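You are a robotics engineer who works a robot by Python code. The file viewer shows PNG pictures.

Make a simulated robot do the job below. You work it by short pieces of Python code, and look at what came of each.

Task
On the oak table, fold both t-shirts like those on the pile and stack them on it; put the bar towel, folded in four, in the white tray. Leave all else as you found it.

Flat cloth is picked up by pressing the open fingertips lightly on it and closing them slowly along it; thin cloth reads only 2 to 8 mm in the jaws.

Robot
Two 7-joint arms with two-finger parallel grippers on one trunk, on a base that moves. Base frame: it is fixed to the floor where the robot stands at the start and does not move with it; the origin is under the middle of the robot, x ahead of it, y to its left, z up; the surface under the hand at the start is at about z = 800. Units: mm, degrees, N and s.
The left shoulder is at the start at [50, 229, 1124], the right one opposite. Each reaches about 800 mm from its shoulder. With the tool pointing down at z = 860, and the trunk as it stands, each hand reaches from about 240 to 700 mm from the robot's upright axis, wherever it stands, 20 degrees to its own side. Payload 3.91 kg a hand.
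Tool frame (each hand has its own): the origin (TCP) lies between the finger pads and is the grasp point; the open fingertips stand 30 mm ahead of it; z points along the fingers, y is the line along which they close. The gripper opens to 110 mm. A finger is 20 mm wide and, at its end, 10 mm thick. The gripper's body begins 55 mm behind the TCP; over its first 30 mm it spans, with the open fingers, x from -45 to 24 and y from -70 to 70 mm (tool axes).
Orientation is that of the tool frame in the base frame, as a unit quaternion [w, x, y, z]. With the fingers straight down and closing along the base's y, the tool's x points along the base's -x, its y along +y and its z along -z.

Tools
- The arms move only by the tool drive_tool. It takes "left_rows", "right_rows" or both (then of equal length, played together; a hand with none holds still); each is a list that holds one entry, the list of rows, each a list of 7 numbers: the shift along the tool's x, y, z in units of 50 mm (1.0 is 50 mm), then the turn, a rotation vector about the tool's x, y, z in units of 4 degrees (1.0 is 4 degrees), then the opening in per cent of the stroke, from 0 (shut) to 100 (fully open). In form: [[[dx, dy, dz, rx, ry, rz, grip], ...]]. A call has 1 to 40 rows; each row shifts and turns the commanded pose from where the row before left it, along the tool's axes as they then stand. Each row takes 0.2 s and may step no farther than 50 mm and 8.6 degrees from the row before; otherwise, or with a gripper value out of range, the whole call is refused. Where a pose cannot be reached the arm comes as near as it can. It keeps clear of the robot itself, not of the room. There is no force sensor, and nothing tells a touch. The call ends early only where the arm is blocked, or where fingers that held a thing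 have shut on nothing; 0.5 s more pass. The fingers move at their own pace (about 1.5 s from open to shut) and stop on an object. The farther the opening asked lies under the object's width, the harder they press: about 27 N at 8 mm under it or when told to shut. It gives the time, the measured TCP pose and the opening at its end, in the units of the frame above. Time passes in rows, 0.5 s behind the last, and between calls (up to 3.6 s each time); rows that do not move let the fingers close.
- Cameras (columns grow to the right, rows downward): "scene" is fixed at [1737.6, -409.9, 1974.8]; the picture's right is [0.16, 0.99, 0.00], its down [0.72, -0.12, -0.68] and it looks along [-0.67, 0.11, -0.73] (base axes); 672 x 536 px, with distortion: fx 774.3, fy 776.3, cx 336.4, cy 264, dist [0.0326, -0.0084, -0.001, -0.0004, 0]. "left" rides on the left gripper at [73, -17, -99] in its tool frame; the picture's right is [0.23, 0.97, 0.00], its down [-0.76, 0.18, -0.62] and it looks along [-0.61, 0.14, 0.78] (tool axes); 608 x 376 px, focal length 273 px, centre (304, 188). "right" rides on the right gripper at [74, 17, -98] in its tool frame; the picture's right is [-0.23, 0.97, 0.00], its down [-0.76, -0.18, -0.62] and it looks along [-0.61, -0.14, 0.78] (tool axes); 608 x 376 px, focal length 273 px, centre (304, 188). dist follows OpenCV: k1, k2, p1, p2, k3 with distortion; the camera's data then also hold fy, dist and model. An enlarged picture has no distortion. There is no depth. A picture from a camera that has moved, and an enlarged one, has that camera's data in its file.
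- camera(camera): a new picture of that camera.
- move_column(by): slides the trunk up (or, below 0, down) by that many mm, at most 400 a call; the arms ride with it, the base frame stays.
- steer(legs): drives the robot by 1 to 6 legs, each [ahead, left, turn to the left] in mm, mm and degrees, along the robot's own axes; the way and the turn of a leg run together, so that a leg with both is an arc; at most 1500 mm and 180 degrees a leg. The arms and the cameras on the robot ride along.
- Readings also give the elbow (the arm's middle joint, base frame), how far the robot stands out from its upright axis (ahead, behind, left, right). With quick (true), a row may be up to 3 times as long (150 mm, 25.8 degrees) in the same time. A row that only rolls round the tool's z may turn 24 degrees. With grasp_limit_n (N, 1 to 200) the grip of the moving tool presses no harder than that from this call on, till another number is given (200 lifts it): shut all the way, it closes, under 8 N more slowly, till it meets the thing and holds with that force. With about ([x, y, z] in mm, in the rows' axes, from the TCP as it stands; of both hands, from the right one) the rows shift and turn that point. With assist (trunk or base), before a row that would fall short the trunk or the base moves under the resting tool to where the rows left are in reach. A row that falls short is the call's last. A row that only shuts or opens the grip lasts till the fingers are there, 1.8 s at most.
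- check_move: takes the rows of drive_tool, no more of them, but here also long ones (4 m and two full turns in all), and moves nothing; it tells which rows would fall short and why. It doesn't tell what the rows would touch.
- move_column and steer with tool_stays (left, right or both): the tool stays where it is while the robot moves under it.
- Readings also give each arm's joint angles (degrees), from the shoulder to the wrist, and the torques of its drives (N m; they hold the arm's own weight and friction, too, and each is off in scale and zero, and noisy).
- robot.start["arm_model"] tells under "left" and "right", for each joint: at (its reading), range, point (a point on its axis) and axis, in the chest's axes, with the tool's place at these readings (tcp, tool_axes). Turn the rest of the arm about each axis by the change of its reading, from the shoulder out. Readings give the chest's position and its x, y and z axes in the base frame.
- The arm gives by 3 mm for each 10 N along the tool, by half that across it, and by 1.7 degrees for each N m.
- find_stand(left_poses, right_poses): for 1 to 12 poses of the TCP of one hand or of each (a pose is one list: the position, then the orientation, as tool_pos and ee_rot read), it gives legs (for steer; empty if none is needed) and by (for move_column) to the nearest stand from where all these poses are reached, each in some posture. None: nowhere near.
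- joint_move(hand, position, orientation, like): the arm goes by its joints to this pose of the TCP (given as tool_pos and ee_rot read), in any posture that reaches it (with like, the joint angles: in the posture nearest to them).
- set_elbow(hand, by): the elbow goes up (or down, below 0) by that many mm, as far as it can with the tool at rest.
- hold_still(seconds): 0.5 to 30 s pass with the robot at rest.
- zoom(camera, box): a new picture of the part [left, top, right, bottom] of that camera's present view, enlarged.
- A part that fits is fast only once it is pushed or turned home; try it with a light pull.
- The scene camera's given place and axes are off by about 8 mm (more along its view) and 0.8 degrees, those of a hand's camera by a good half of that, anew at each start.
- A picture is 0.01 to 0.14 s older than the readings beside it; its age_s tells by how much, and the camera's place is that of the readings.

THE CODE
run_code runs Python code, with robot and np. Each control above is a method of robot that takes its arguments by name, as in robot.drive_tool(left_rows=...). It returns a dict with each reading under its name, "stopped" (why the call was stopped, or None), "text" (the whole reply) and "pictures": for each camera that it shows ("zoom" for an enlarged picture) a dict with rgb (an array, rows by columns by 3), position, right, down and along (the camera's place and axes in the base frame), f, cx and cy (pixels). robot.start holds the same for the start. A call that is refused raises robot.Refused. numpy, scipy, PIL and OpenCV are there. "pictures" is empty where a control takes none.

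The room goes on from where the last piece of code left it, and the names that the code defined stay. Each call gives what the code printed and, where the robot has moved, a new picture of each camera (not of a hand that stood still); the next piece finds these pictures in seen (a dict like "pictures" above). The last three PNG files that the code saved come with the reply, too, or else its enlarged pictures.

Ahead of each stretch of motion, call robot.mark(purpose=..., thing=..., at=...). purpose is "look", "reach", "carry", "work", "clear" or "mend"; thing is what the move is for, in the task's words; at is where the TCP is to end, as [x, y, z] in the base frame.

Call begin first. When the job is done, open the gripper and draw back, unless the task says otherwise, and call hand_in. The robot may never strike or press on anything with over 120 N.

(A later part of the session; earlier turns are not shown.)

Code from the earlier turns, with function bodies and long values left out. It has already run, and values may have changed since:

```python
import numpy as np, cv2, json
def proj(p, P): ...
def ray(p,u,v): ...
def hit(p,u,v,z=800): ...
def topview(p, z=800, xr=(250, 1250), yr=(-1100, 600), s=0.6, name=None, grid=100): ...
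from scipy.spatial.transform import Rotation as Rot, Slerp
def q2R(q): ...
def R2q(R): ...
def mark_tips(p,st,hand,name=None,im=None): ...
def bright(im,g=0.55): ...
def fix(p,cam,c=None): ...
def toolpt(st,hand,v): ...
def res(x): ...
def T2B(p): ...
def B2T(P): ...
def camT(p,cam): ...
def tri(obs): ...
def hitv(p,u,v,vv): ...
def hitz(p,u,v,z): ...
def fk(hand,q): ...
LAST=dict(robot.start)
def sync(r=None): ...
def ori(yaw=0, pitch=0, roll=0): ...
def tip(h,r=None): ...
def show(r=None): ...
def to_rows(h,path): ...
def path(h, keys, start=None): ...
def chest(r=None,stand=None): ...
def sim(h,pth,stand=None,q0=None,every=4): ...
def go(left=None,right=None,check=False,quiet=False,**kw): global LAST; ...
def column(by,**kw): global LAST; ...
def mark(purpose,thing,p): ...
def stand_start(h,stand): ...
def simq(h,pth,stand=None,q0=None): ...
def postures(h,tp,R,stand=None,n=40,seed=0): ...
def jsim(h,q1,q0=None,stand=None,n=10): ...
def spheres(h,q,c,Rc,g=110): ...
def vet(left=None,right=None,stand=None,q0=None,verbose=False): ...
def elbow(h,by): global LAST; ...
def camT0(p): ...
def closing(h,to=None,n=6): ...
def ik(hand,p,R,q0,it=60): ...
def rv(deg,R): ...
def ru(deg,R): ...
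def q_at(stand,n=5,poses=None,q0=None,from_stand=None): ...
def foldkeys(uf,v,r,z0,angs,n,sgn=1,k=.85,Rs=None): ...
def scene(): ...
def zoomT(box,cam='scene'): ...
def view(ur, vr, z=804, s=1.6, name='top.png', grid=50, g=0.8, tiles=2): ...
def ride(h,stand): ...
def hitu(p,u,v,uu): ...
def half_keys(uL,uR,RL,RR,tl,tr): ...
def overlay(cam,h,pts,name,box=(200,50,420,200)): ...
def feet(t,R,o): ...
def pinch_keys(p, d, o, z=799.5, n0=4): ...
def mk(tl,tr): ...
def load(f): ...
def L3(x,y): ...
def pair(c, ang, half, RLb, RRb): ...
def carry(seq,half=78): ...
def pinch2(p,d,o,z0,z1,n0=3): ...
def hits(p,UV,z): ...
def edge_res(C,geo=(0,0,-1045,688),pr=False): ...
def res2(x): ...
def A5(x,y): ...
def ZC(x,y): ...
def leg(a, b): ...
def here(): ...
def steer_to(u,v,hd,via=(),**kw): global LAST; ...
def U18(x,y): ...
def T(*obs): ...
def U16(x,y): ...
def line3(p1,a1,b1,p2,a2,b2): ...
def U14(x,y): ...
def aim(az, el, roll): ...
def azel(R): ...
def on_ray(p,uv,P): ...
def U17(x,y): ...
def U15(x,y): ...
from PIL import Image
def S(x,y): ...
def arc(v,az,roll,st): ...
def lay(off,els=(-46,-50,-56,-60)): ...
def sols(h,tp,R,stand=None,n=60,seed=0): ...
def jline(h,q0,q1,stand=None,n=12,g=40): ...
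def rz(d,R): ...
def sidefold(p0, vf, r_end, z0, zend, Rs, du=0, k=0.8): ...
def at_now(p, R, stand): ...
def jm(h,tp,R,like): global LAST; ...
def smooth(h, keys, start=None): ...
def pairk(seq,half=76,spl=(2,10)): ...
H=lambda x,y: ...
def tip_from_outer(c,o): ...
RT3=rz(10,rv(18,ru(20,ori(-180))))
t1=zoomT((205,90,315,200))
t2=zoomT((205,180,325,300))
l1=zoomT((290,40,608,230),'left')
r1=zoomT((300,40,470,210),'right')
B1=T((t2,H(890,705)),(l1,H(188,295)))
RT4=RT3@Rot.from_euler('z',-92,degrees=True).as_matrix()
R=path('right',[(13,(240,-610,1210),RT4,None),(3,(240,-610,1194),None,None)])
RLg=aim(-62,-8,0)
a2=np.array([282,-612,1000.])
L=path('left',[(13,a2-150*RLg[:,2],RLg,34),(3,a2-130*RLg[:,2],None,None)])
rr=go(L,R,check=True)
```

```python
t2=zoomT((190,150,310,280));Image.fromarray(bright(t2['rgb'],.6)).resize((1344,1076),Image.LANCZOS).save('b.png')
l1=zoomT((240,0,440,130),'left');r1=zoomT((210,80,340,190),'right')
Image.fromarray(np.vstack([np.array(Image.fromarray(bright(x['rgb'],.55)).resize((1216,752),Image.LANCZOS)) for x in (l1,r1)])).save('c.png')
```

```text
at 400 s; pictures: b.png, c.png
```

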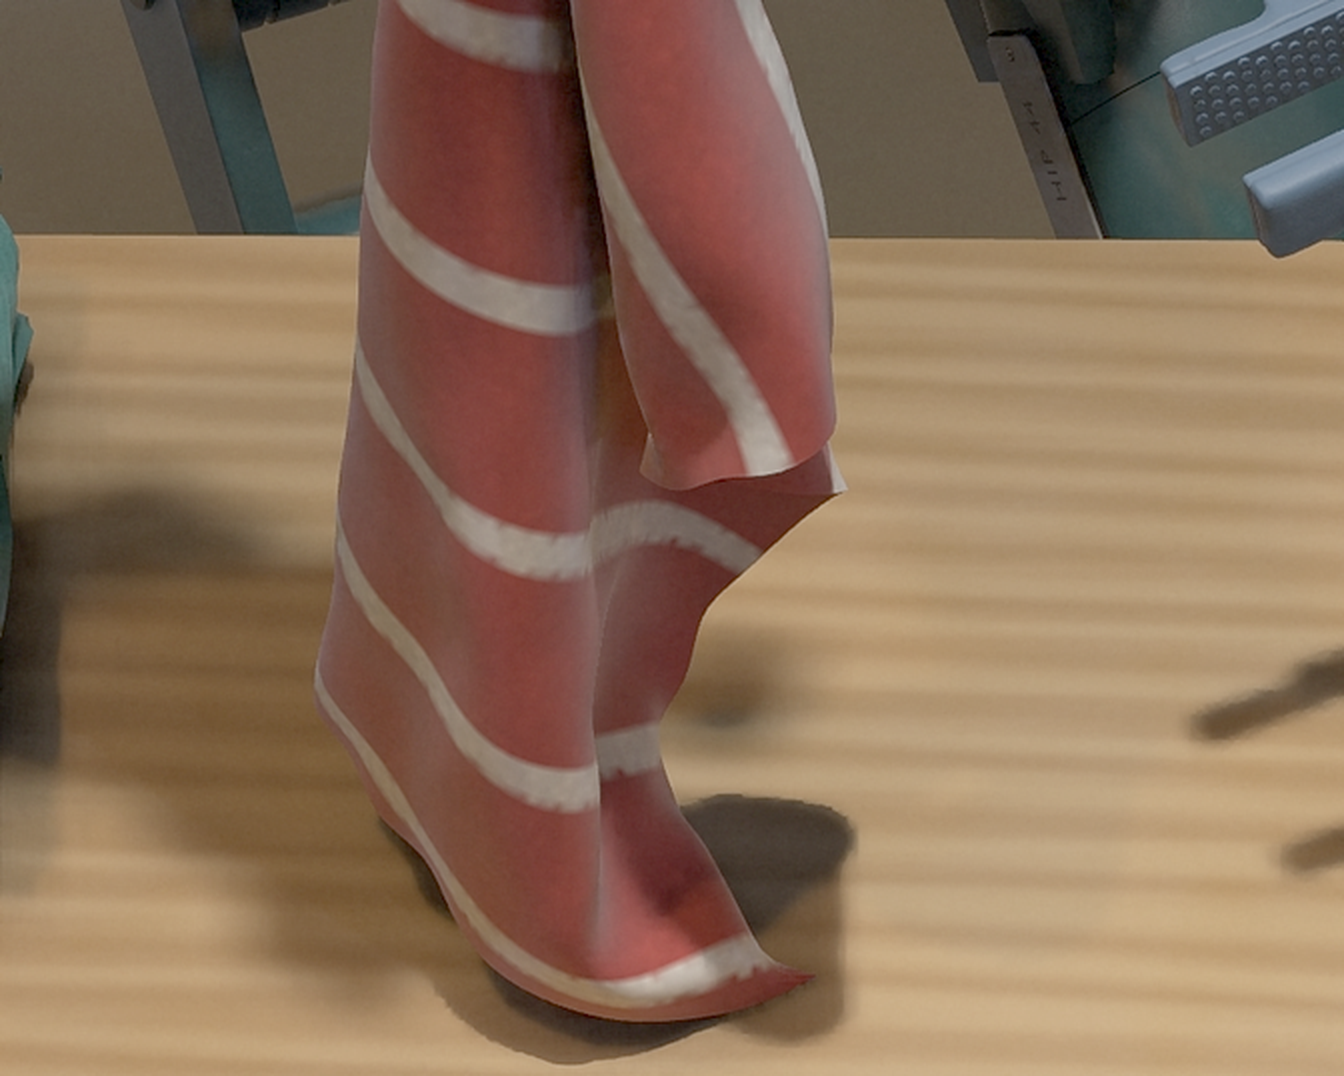

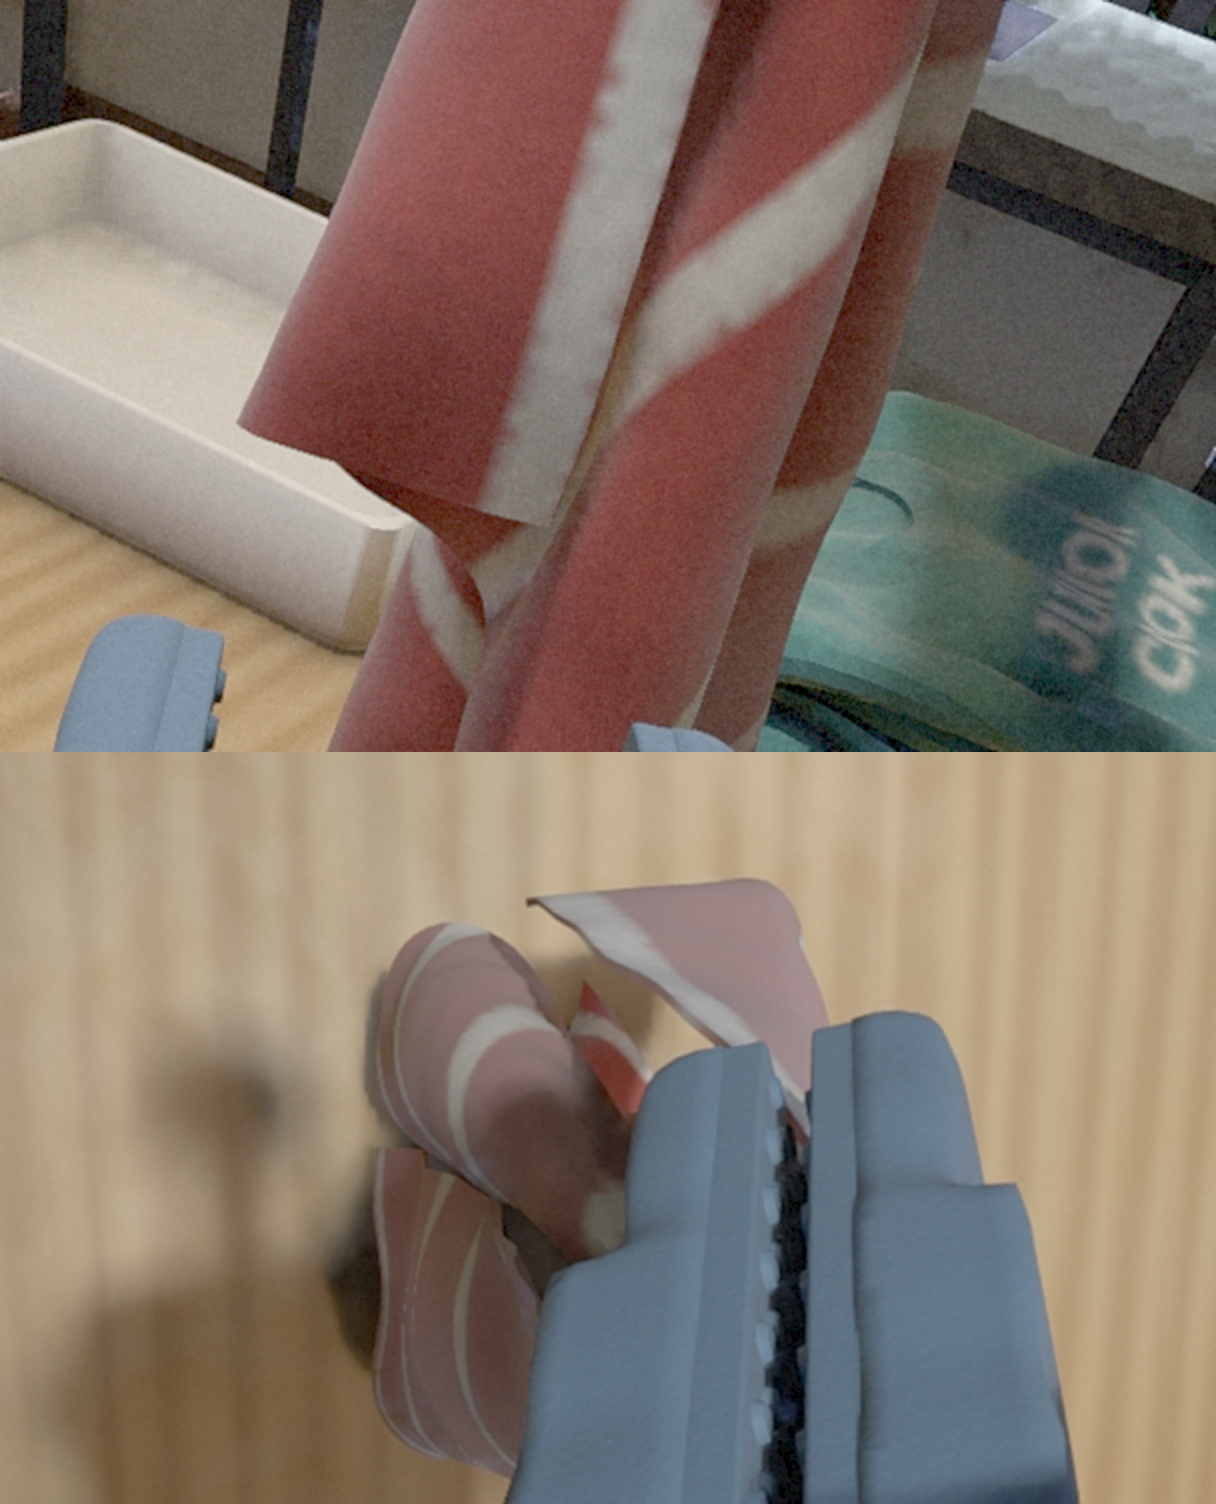

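```python
print('A2',end=' ');A2=T((t2,H(847,490)),(l1,H(548,526)),(r1,H(528,150)))
print('A2 l+s',end=' ');T((t2,H(847,490)),(l1,H(548,526)))
print('A2 l+r',end=' ');T((l1,H(548,526)),(r1,H(528,150)))
print('stripe in',end=' ');T((l1,H(474,508)),(r1,H(607,141)))
print('bend',end=' ');T((l1,H(238,425)),(r1,H(790,140)))
print('flap outline',[hit(r1,*H(x,y),A2[2]).round() for x,y in ((528,150),(607,141),(700,132),(770,128),(800,180))])
print('roll outline',[hit(r1,*H(x,y),z_).round() for x,y,z_ in ((450,172,900),(520,255,965),(560,280,965),(450,330,965),(600,340,1000))])
print('white edge',[T((l1,H(*a)),(r1,H(*b))) for a,b in [((715,0),(640,225))]])
```

```text
A2 [ 249.3 -589.8  979.2] [25.4 22.4 10.9]
A2 l+s [ 257.8 -591.6  981.8] [22.9 22.9]
A2 l+r [ 237.9 -587.8 1004.5] [2.1 2.1]
stripe in [ 250.5 -586.7 1002.6] [0.6 0.6]
bend [ 286.5 -585.6  998.7] [3.3 3.3]
flap outline [array([ 238., -588.,  979.]), array([ 253., -586.,  979.]), array([ 271., -585.,  979.]), array([ 284., -584.,  979.]), array([ 290., -594.,  979.])]
roll outline [array([ 229., -591.,  900.]), array([ 237., -607.,  965.]), array([ 245., -612.,  965.]), array([ 223., -621.,  965.]), array([ 248., -621., 1000.])]
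[ 244.4 -600.  1066.3] [0.8 0.8]
white edge [array([ 244.42346813, -600.02384343, 1066.3349026 ])]
at 400 s; pictures: none, as the robot has not moved
```

```python
RLg=aim(-18,-8,8);tg=np.array([258,-590,1012.])
L=path('left',[(4,(195,-535,1018),aim(-38,-8,4),None),(4,tg-48*RLg[:,2],RLg,26)])
vet(L,None);rr=go(L,None,check=True)
if 'every row' in rr['text']:
    go(L,None)
    l2=zoomT((200,20,440,170),'left');r2=zoomT((190,60,340,190),'right')
    ims=[]
    for x in (l2,r2):
        im=bright(x['rgb'],.55).copy()
        for P in feet(tip('left',LAST),RLg,26)+feet(tg,RLg,26): cv2.polylines(im,[np.round(proj(x,P)*16).astype(np.int32)],True,(0,255,255),1,cv2.LINE_AA,4)
        ims.append(np.array(Image.fromarray(im).resize((1216,752),Image.LANCZOS)))
    Image.fromarray(np.vstack(ims)).save('c.png')
```

```text
ik err L/R [14.  0.] | clear hands 156@7 wall 143@1 handle/sill 82 table 164 | joint margin [ 1. 20.]
  end q [  -8.  -22.  -34.  126. -163.   56.  -42.] [120.  56. -76. 115. -72.  94. -11.] elbows [-233. -552.  868.] [ 216. -959. 1250.]
max step 17.2 mm 5.9 deg
left hand would fall short: row 8 (row 8: the arm would meet the robot's body; short by 15.0 mm and 5.0 degrees; another posture of the arm reaches the last pose; with assist the robot looks for a place from which the rows are in reach)
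at 400 s; pictures: scene
```

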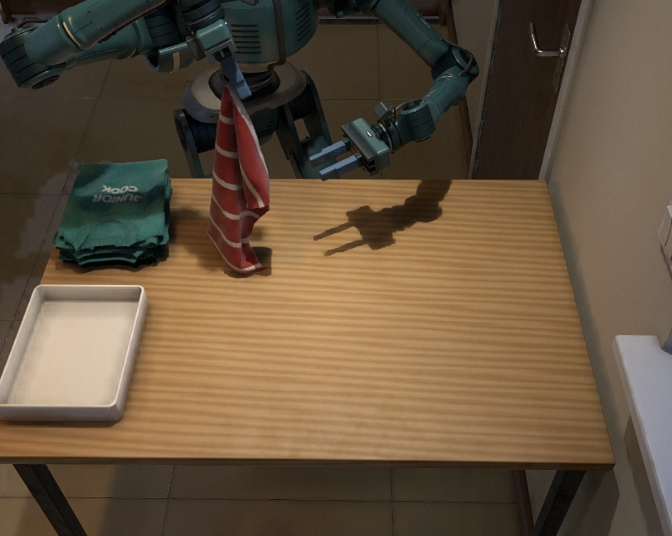

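```python
RT5=rz(-25,RT4);RLg=aim(-28,-8,8);tg=np.array([337,-542,1014.])
R=path('right',[(5,(280,-578,1204),rz(-14,RT4),None),(5,(312,-552,1196),RT5,None)])
L=path('left',[(10,tg-100*RLg[:,2],RLg,26)])
q=vet(L,R);rr=go(L,R,check=True)
vet(path('left',[(5,tg,None,None)],start=L[-1]),None,q0=q)
if 'every row' in rr['text']:
    mark('reach','bar towel',tg-30*RLg[:,2]);go(L,R)
```

```text
ik err L/R [0.2 0.2] | clear hands 173@9 wall 144@4 handle/sill 82 table 136 | joint margin [24. 25.]
  end q [  26.   11.  -36.  118. -140.   48.  -15.] [129.  41. -95.  98. -80.  90.   7.] elbows [-173. -315.  882.] [ 215. -895. 1303.]
max step 11.4 mm 3.4 deg
every row is in reach
ik err L/R [0.1 0. ] | clear hands 107@4 wall 326@0 handle/sill 288 table 91 | joint margin [18. 25.]
  end q [  31.   -5.  -37.   97. -143.   43.  -24.] [129.  41. -95.  98. -80.  90.   7.] elbows [-109. -379.  895.] [ 215. -895. 1303.]
t 402.5 stopped None | robot [-206. -652.] 30.0 chest z 1149.9 out [510.0, 300.0, 420.0, 480.0]
  left tip [ 249.1 -496.1 1028.1] err [-0.4 -0.6  0.2] rot err 0.2 open 24.9 elbow [-166. -226.  946.] q [42, 26, -55, 118, -148, 35, 12] tq [11.06, 0.45, 5.14, 4.28]
  right tip [ 311.9 -551.9 1195.4] err [-0.1  0.1 -0.6] rot err 0.2 open 2.0 elbow [ 230. -887. 1278.] q [121, 41, -85, 99, -85, 96, 8] tq [7.86, -0.73, 3.98, -2.16]
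at 403 s; pictures: scene, right, left
```

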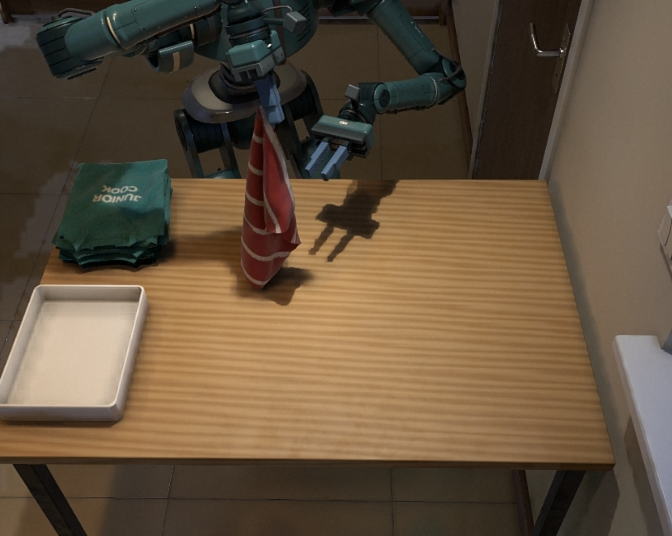

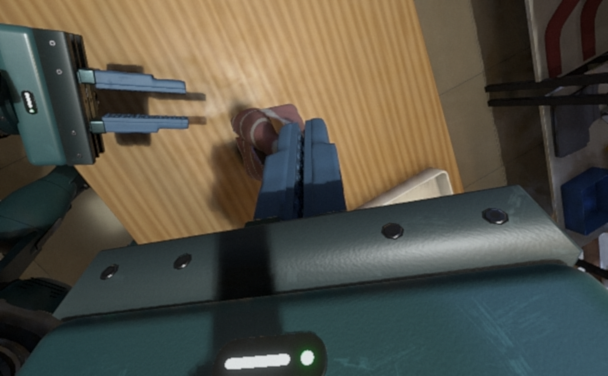

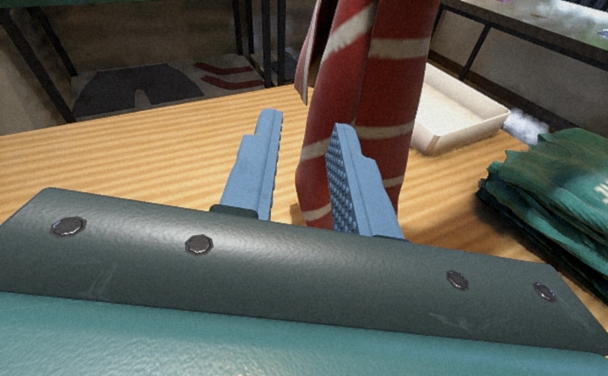

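```python
def twocam(pts=(),bl=(200,0,440,150),br=(190,60,340,190)):
    l=zoomT(bl,'left');r=zoomT(br,'right');ims=[]
    for x in (l,r):
        im=bright(x['rgb'],.55).copy()
        for P in pts: cv2.polylines(im,[np.round(proj(x,P)*16).astype(np.int32)],True,(0,255,255),1,cv2.LINE_AA,4)
        ims.append(np.array(Image.fromarray(im).resize((1216,752),Image.LANCZOS)))
    Image.fromarray(np.vstack(ims)).save('c.png');return l,r
l2,r2=twocam(feet(tg,RLg,26))
t2=zoomT((220,170,350,300));Image.fromarray(bright(t2['rgb'],.6)).resize((1344,1076),Image.LANCZOS).save('b.png')
```

```text
at 404 s; pictures: c.png, b.png
```

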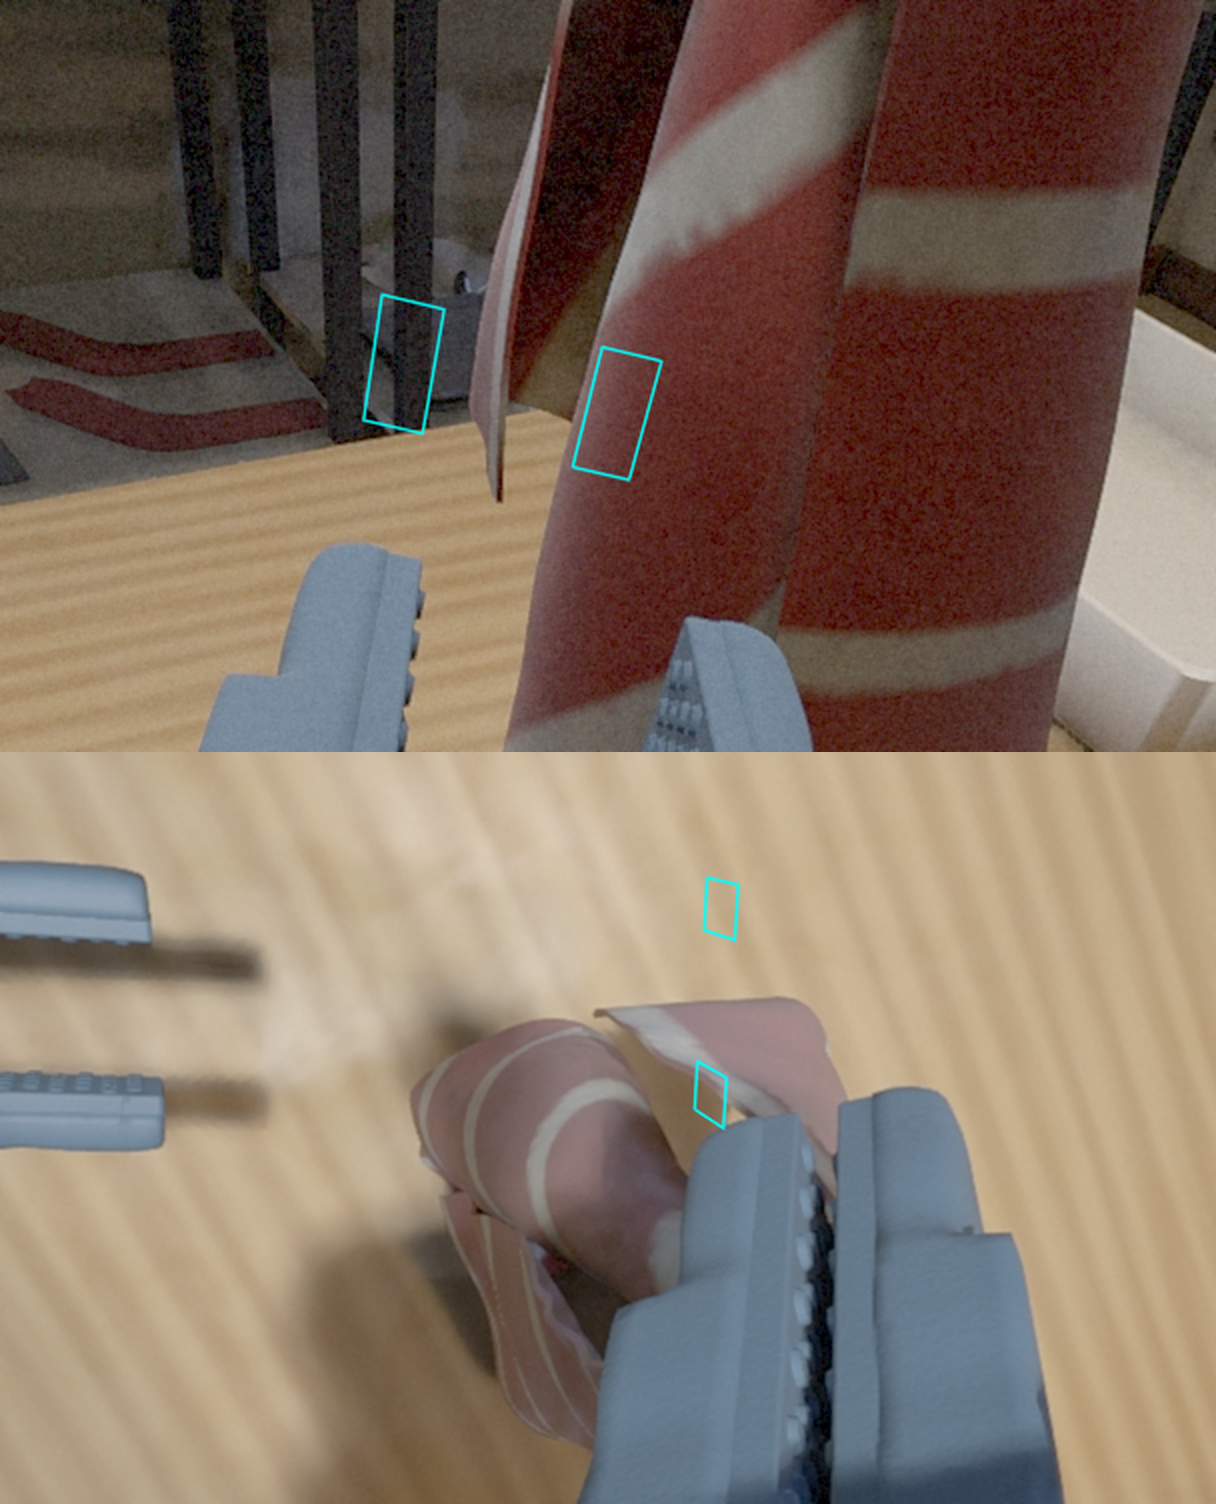

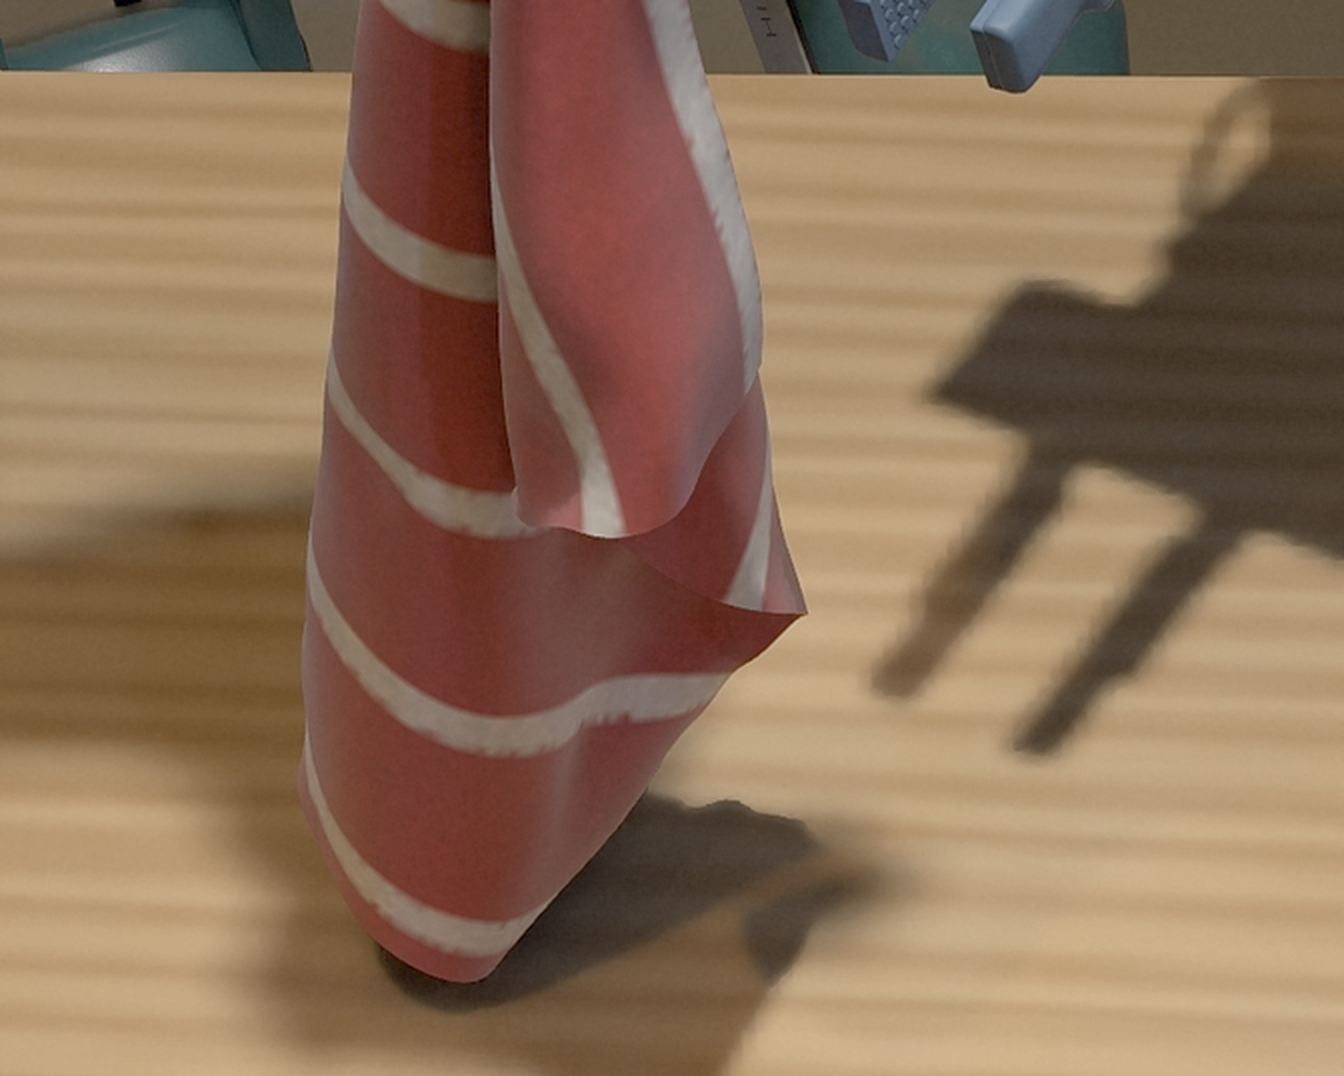

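```python
A2=T((l2,H(498,501)),(r2,H(595,262)));T((l2,H(498,501)),(t2,H(760,370)))
print('left tips seen from right cam',proj(r2,[tip('left',LAST)+RLg@np.array([10,s*12.5,0]) for s in (-1,1)])*2+[0,752])
print('flap',[hit(r2,*H(x,y),A2[2]).round() for x,y in ((595,262),(655,255),(790,245))])
n=RLg[:,2].copy();n[2]=0;n/=np.linalg.norm(n)
def onplane(p,x,y,P0,n):
    d=ray(p,x/2,y/2);return p['position']+d*((P0-p['position'])@n)/(d@n)
for x,y in ((498,501),(505,400),(520,270),(560,50),(575,420),(600,330),(555,500)):
    P=onplane(l2,x,y,A2,n);print((x,y),P.round(),(RLg.T@(P-A2)).round())
```

```text
[ 316.1 -532.1 1006.7] [2. 2.]
[ 321.7 -531.4 1003.5] [1.5 1.5]
left tips seen from right cam [[ 171.8589233   910.20021711]
 [ 182.60366804 1061.21835219]]
flap [array([ 315., -534., 1007.]), array([ 327., -538., 1007.]), array([ 353., -548., 1007.])]
(498, 501) [ 317. -530. 1007.] [-0. -2. -0.]
(505, 400) [ 317. -530. 1023.] [16. -4. -2.]
(520, 270) [ 317. -531. 1042.] [34. -6. -5.]
(560, 50) [ 315. -534. 1068.] [61. -7. -9.]
(575, 420) [ 312. -540. 1021.] [15.  7. -2.]
(600, 330) [ 311. -542. 1035.] [29.  7. -4.]
(555, 500) [ 313. -538. 1008.] [ 2.  7. -0.]
at 404 s; pictures: none, as the robot has not moved
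```

```python
RLg=aim(-25,-8,3);tg=np.array([343,-533,1012.])
L=path('left',[(3,tg-45*RLg[:,2],RLg,25),(4,tg,None,25)]);rr=go(L,None,check=True)
if 'every row' in rr['text']:
    go(L,None);l2,r2=twocam(bl=(200,40,420,190))
```

```text
max step 21.5 mm 2.1 deg
every row is in reach
t 405.8 stopped None | robot [-206. -652.] 30.0 chest z 1149.8 out [550.0, 300.0, 320.0, 480.0]
  left tip [ 342.4 -533.4 1012. ] err [-0.6 -0.4  0. ] rot err 0.4 open 24.9 elbow [ -96. -292.  941.] q [45, 8, -56, 96, -153, 32, 13] tq [12.38, -2.71, 5.06, 5.24]
  right tip [ 311.8 -552.1 1195.5] err [-0.2 -0.1 -0.5] rot err 0.1 open 2.0 elbow [ 229. -887. 1277.] q [121, 41, -85, 99, -85, 96, 8] tq [8.06, -0.83, 3.96, -2.31]
at 406 s; pictures: scene, left, c.png
```

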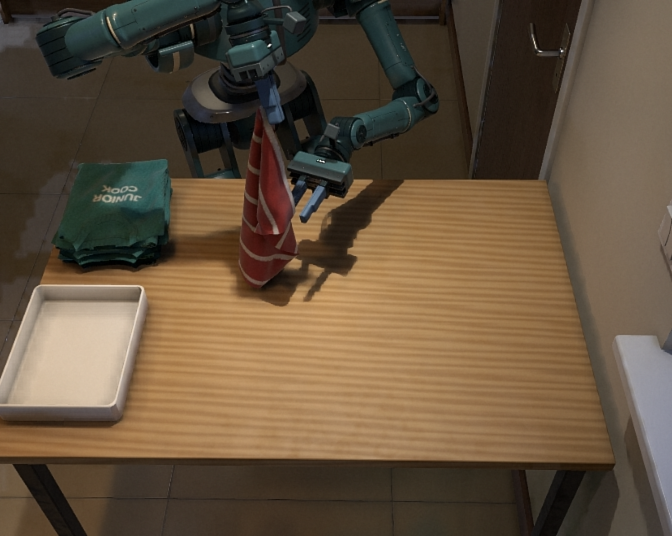

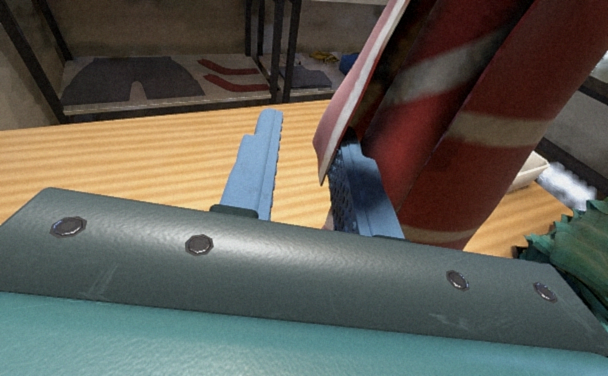

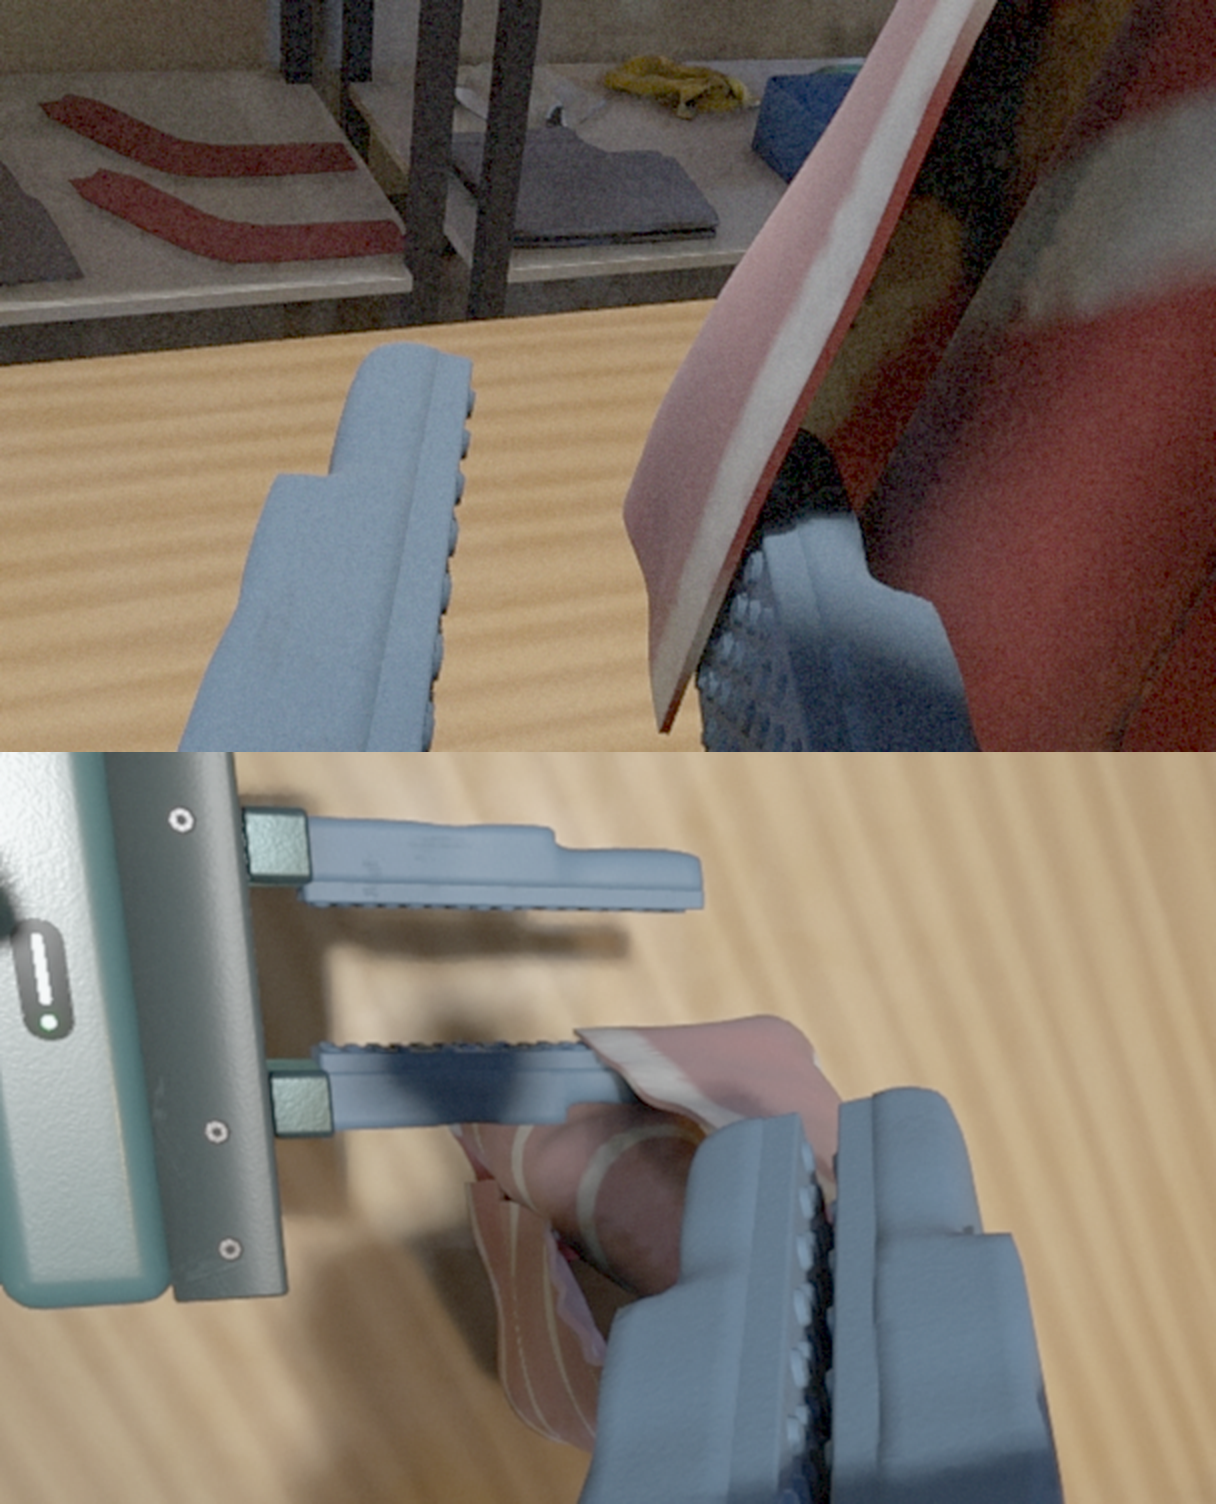

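```python
nr=np.array([-0.42,-0.91,0])
L=path('left',[(3,tg+nr*5,None,10),(1,tg+nr*6,None,0),(2,None,None,0)]);r=go(L,None)
cS,RS=chest();cS=np.array([cS[0],cS[1],0.]);hdS=np.degrees(np.arctan2(RS[1,0],RS[0,0]));print(cS,hdS)
def P(x,y,z): return cS+RS@np.array([x,y,0.])+[0,0,z]       # robot frame of this stand -> table frame
def toS(p): q=RS.T@(np.array(p,float)-cS);return np.array([q[0],q[1],p[2]])
def Rt(lean,side=0,yaw=90): return RS@rv(lean,ru(side,ori(yaw)))
Ls=path('left',[(5,(268,-488,1055),aim(-28,-32,0),None),(6,(170,-420,1135),aim(-25,-58,-25),None),(7,P(410,95,1200),Rt(30,-6),None)])
Rs_=smooth('right',[(9,(275,-560,1200),None,None),(9,P(410,-115,1200),Rt(30,-8),0)])
print('spacing',[round(np.linalg.norm(a[0]-b[0])) for a,b in zip(Ls,Rs_)])
q=vet(Ls,Rs_);rr=go(Ls,Rs_,check=True)
```

```text
t 407.5 stopped None | robot [-206. -652.] 30.0 chest z 1149.8 out [540.0, 300.0, 320.0, 480.0]
  left tip [ 339.9 -539.4 1012.1] err [-0.6 -0.9  0.1] rot err 0.3 open 2.0 elbow [ -96. -296.  937.] q [45, 8, -56, 97, -154, 32, 14] tq [12.24, -2.97, 4.97, 5.45]
  right tip [ 311.8 -552.1 1195.5] err [-0.2 -0.1 -0.5] rot err 0.1 open 2.0 elbow [ 229. -887. 1277.] q [121, 41, -85, 99, -85, 96, 8] tq [8.18, -1.08, 4.06, -2.33]
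[-205.65612799 -655.16524406    0.        ] 30.21806841786421
spacing [180, 174, 169, 165, 163, 161, 161, 163, 168, 174, 180, 185, 191, 196, 201, 205, 208, 210]
ik err L/R [0.2 0.2] | clear hands 65@16 wall 134@12 handle/sill 129 table 119 | joint margin [16.  9.]
  end q [130.  38. -86. 114. -77.  90. -13.] [ 156.   28. -115.  112.  -65.   81.  163.] elbows [-198. -183. 1317.] [ 124. -876. 1405.]
max step 25.6 mm 10.1 deg
every row is in reach
at 408 s; pictures: scene, left
```

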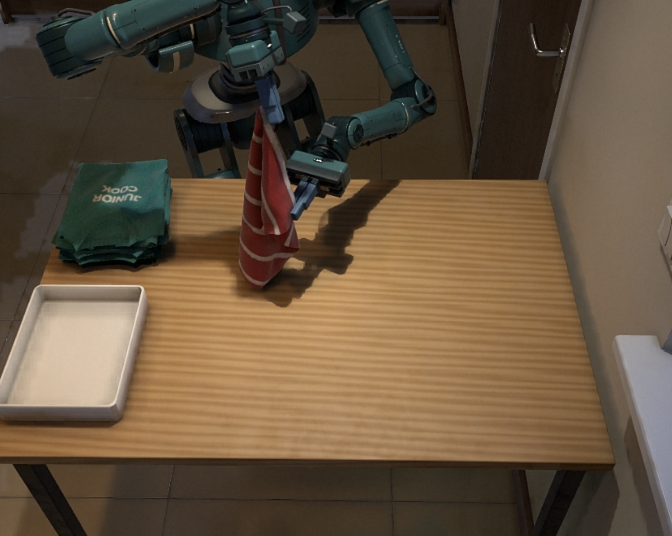

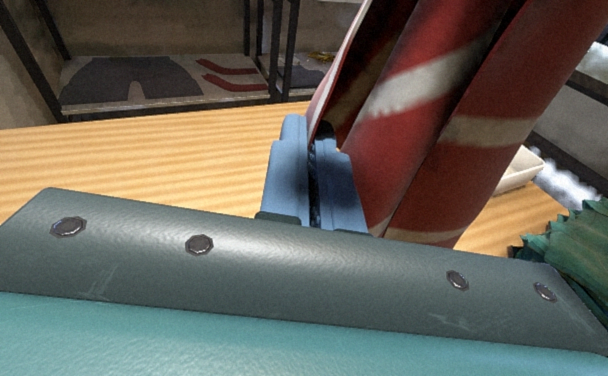

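```python
Ls=path('left',[(5,(268,-482,1052),aim(-28,-32,0),None),(6,(172,-410,1130),aim(-25,-58,-25),None),(9,P(410,95,1205),Rt(28,-6),None)])
Rs_=smooth('right',[(10,(275,-560,1203),None,None),(10,P(410,-115,1205),Rt(28,-8,102),0)])
print('spacing',[round(np.linalg.norm(a[0]-b[0])) for a,b in zip(Ls,Rs_)])
q=vet(Ls,Rs_);rr=go(Ls,Rs_,check=True)
if 'every row' in rr['text']:
    mark('work','bar towel',P(410,-10,1230));go(Ls,Rs_)
```

```text
spacing [181, 177, 173, 170, 169, 169, 171, 175, 181, 188, 193, 198, 202, 206, 210, 213, 214, 215, 213, 210]
ik err L/R [0.2 0.2] | clear hands 66@19 wall 130@12 handle/sill 125 table 119 | joint margin [16. 19.]
  end q [132.  37. -88. 112. -74.  90. -14.] [ 151.   29. -109.  109.  -66.   87.  151.] elbows [-199. -187. 1323.] [ 144. -871. 1391.]
max step 26.1 mm 7.7 deg
every row is in reach
t 411.9 stopped None | robot [-206. -652.] 30.0 chest z 1149.0 out [420.0, 300.0, 460.0, 430.0]
  left tip [  99.8 -366.  1205.5] err [-1.   0.7  0.5] rot err 0.2 open 2.0 elbow [-167. -175. 1284.] q [120, 36, -73, 112, -80, 100, -12] tq [10.6, -0.06, 5.12, -2.0]
  right tip [ 206.  -548.8 1204.7] err [-0.5 -0.6 -0.3] rot err 0.2 open 2.0 elbow [ 191. -856. 1345.] q [136, 32, -92, 110, -75, 100, 156] tq [6.62, -0.2, 3.46, -3.81]
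at 412 s; pictures: scene, right, left
```

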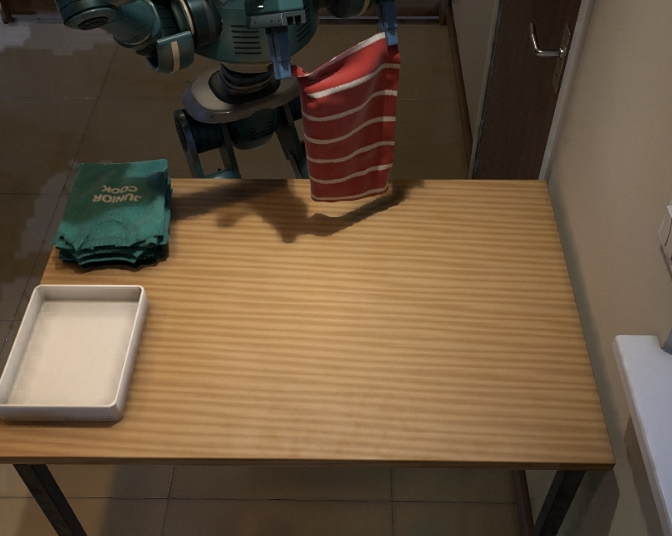

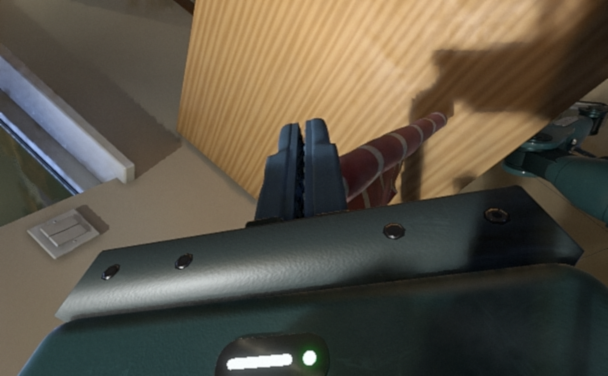

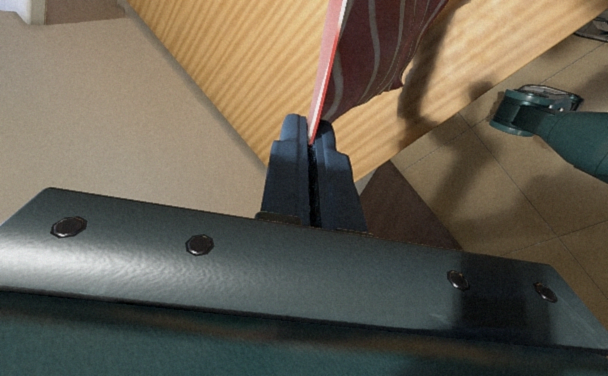

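```python
t2=zoomT((220,20,460,270));Image.fromarray(bright(t2['rgb'],.6)).resize((1344,1076),Image.LANCZOS).save('b.png')
```

```text
at 414 s; pictures: b.png
```

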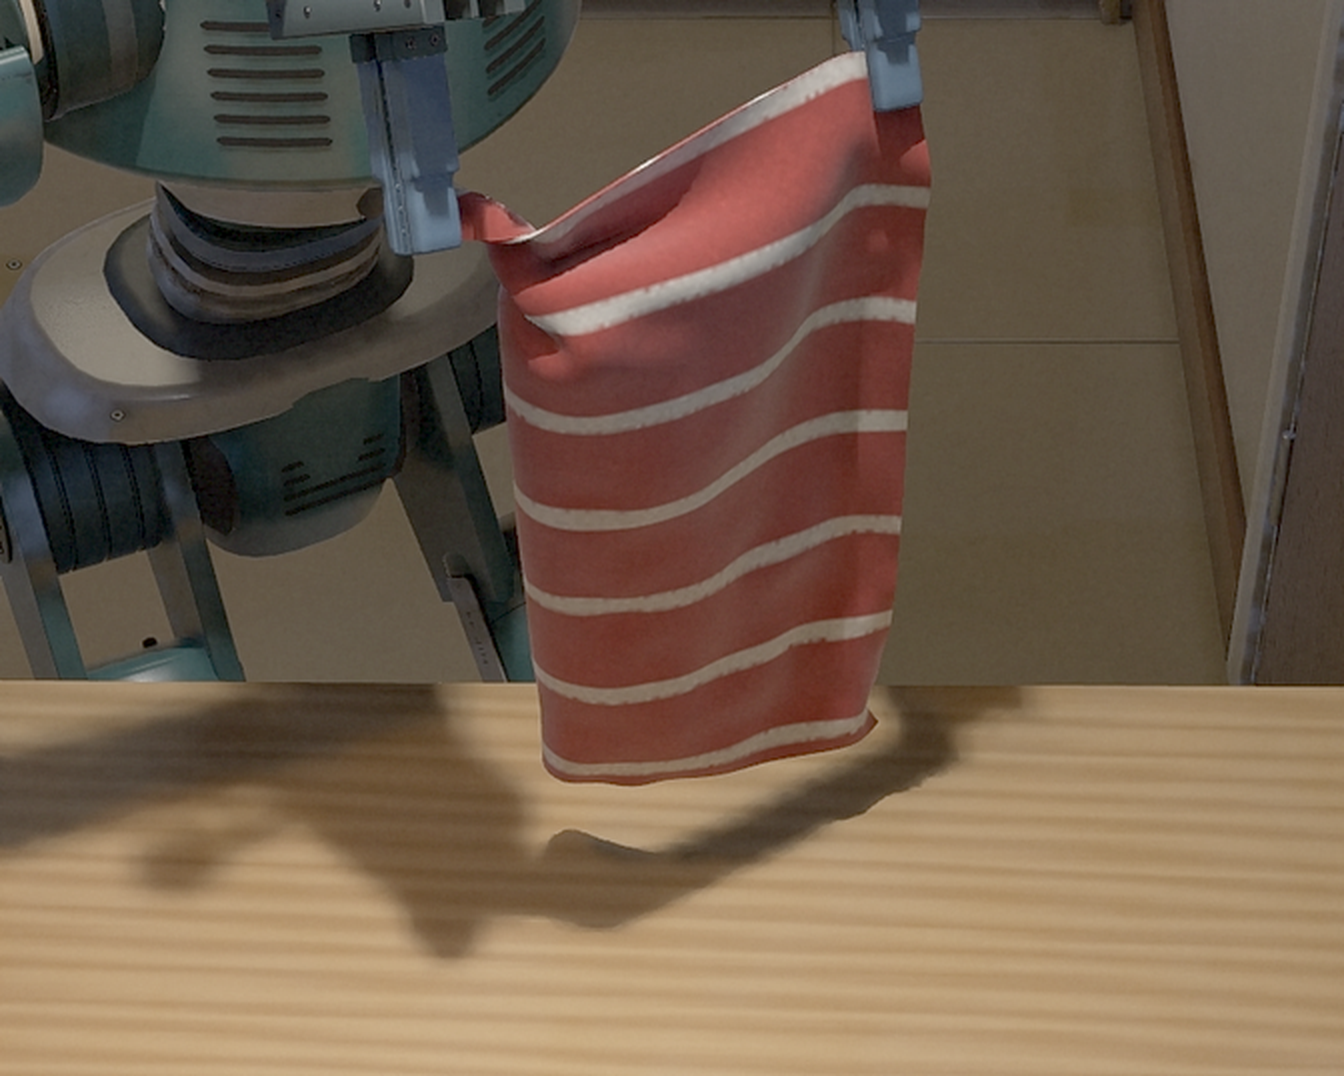

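```python
t3=zoomT((265,45,345,115));Image.fromarray(bright(t3['rgb'],.6)).resize((1344,1076),Image.LANCZOS).save('a.png')
l2,r2=twocam(bl=(270,0,500,150),br=(320,90,470,220))
print([hit(t2,*H(x,y),840).round() for x,y in ((545,760),(640,783),(875,720))])
```

```text
[array([ 100., -518.,  840.]), array([ 116., -471.,  840.]), array([  69., -356.,  840.])]
at 414 s; pictures: a.png, c.png
```

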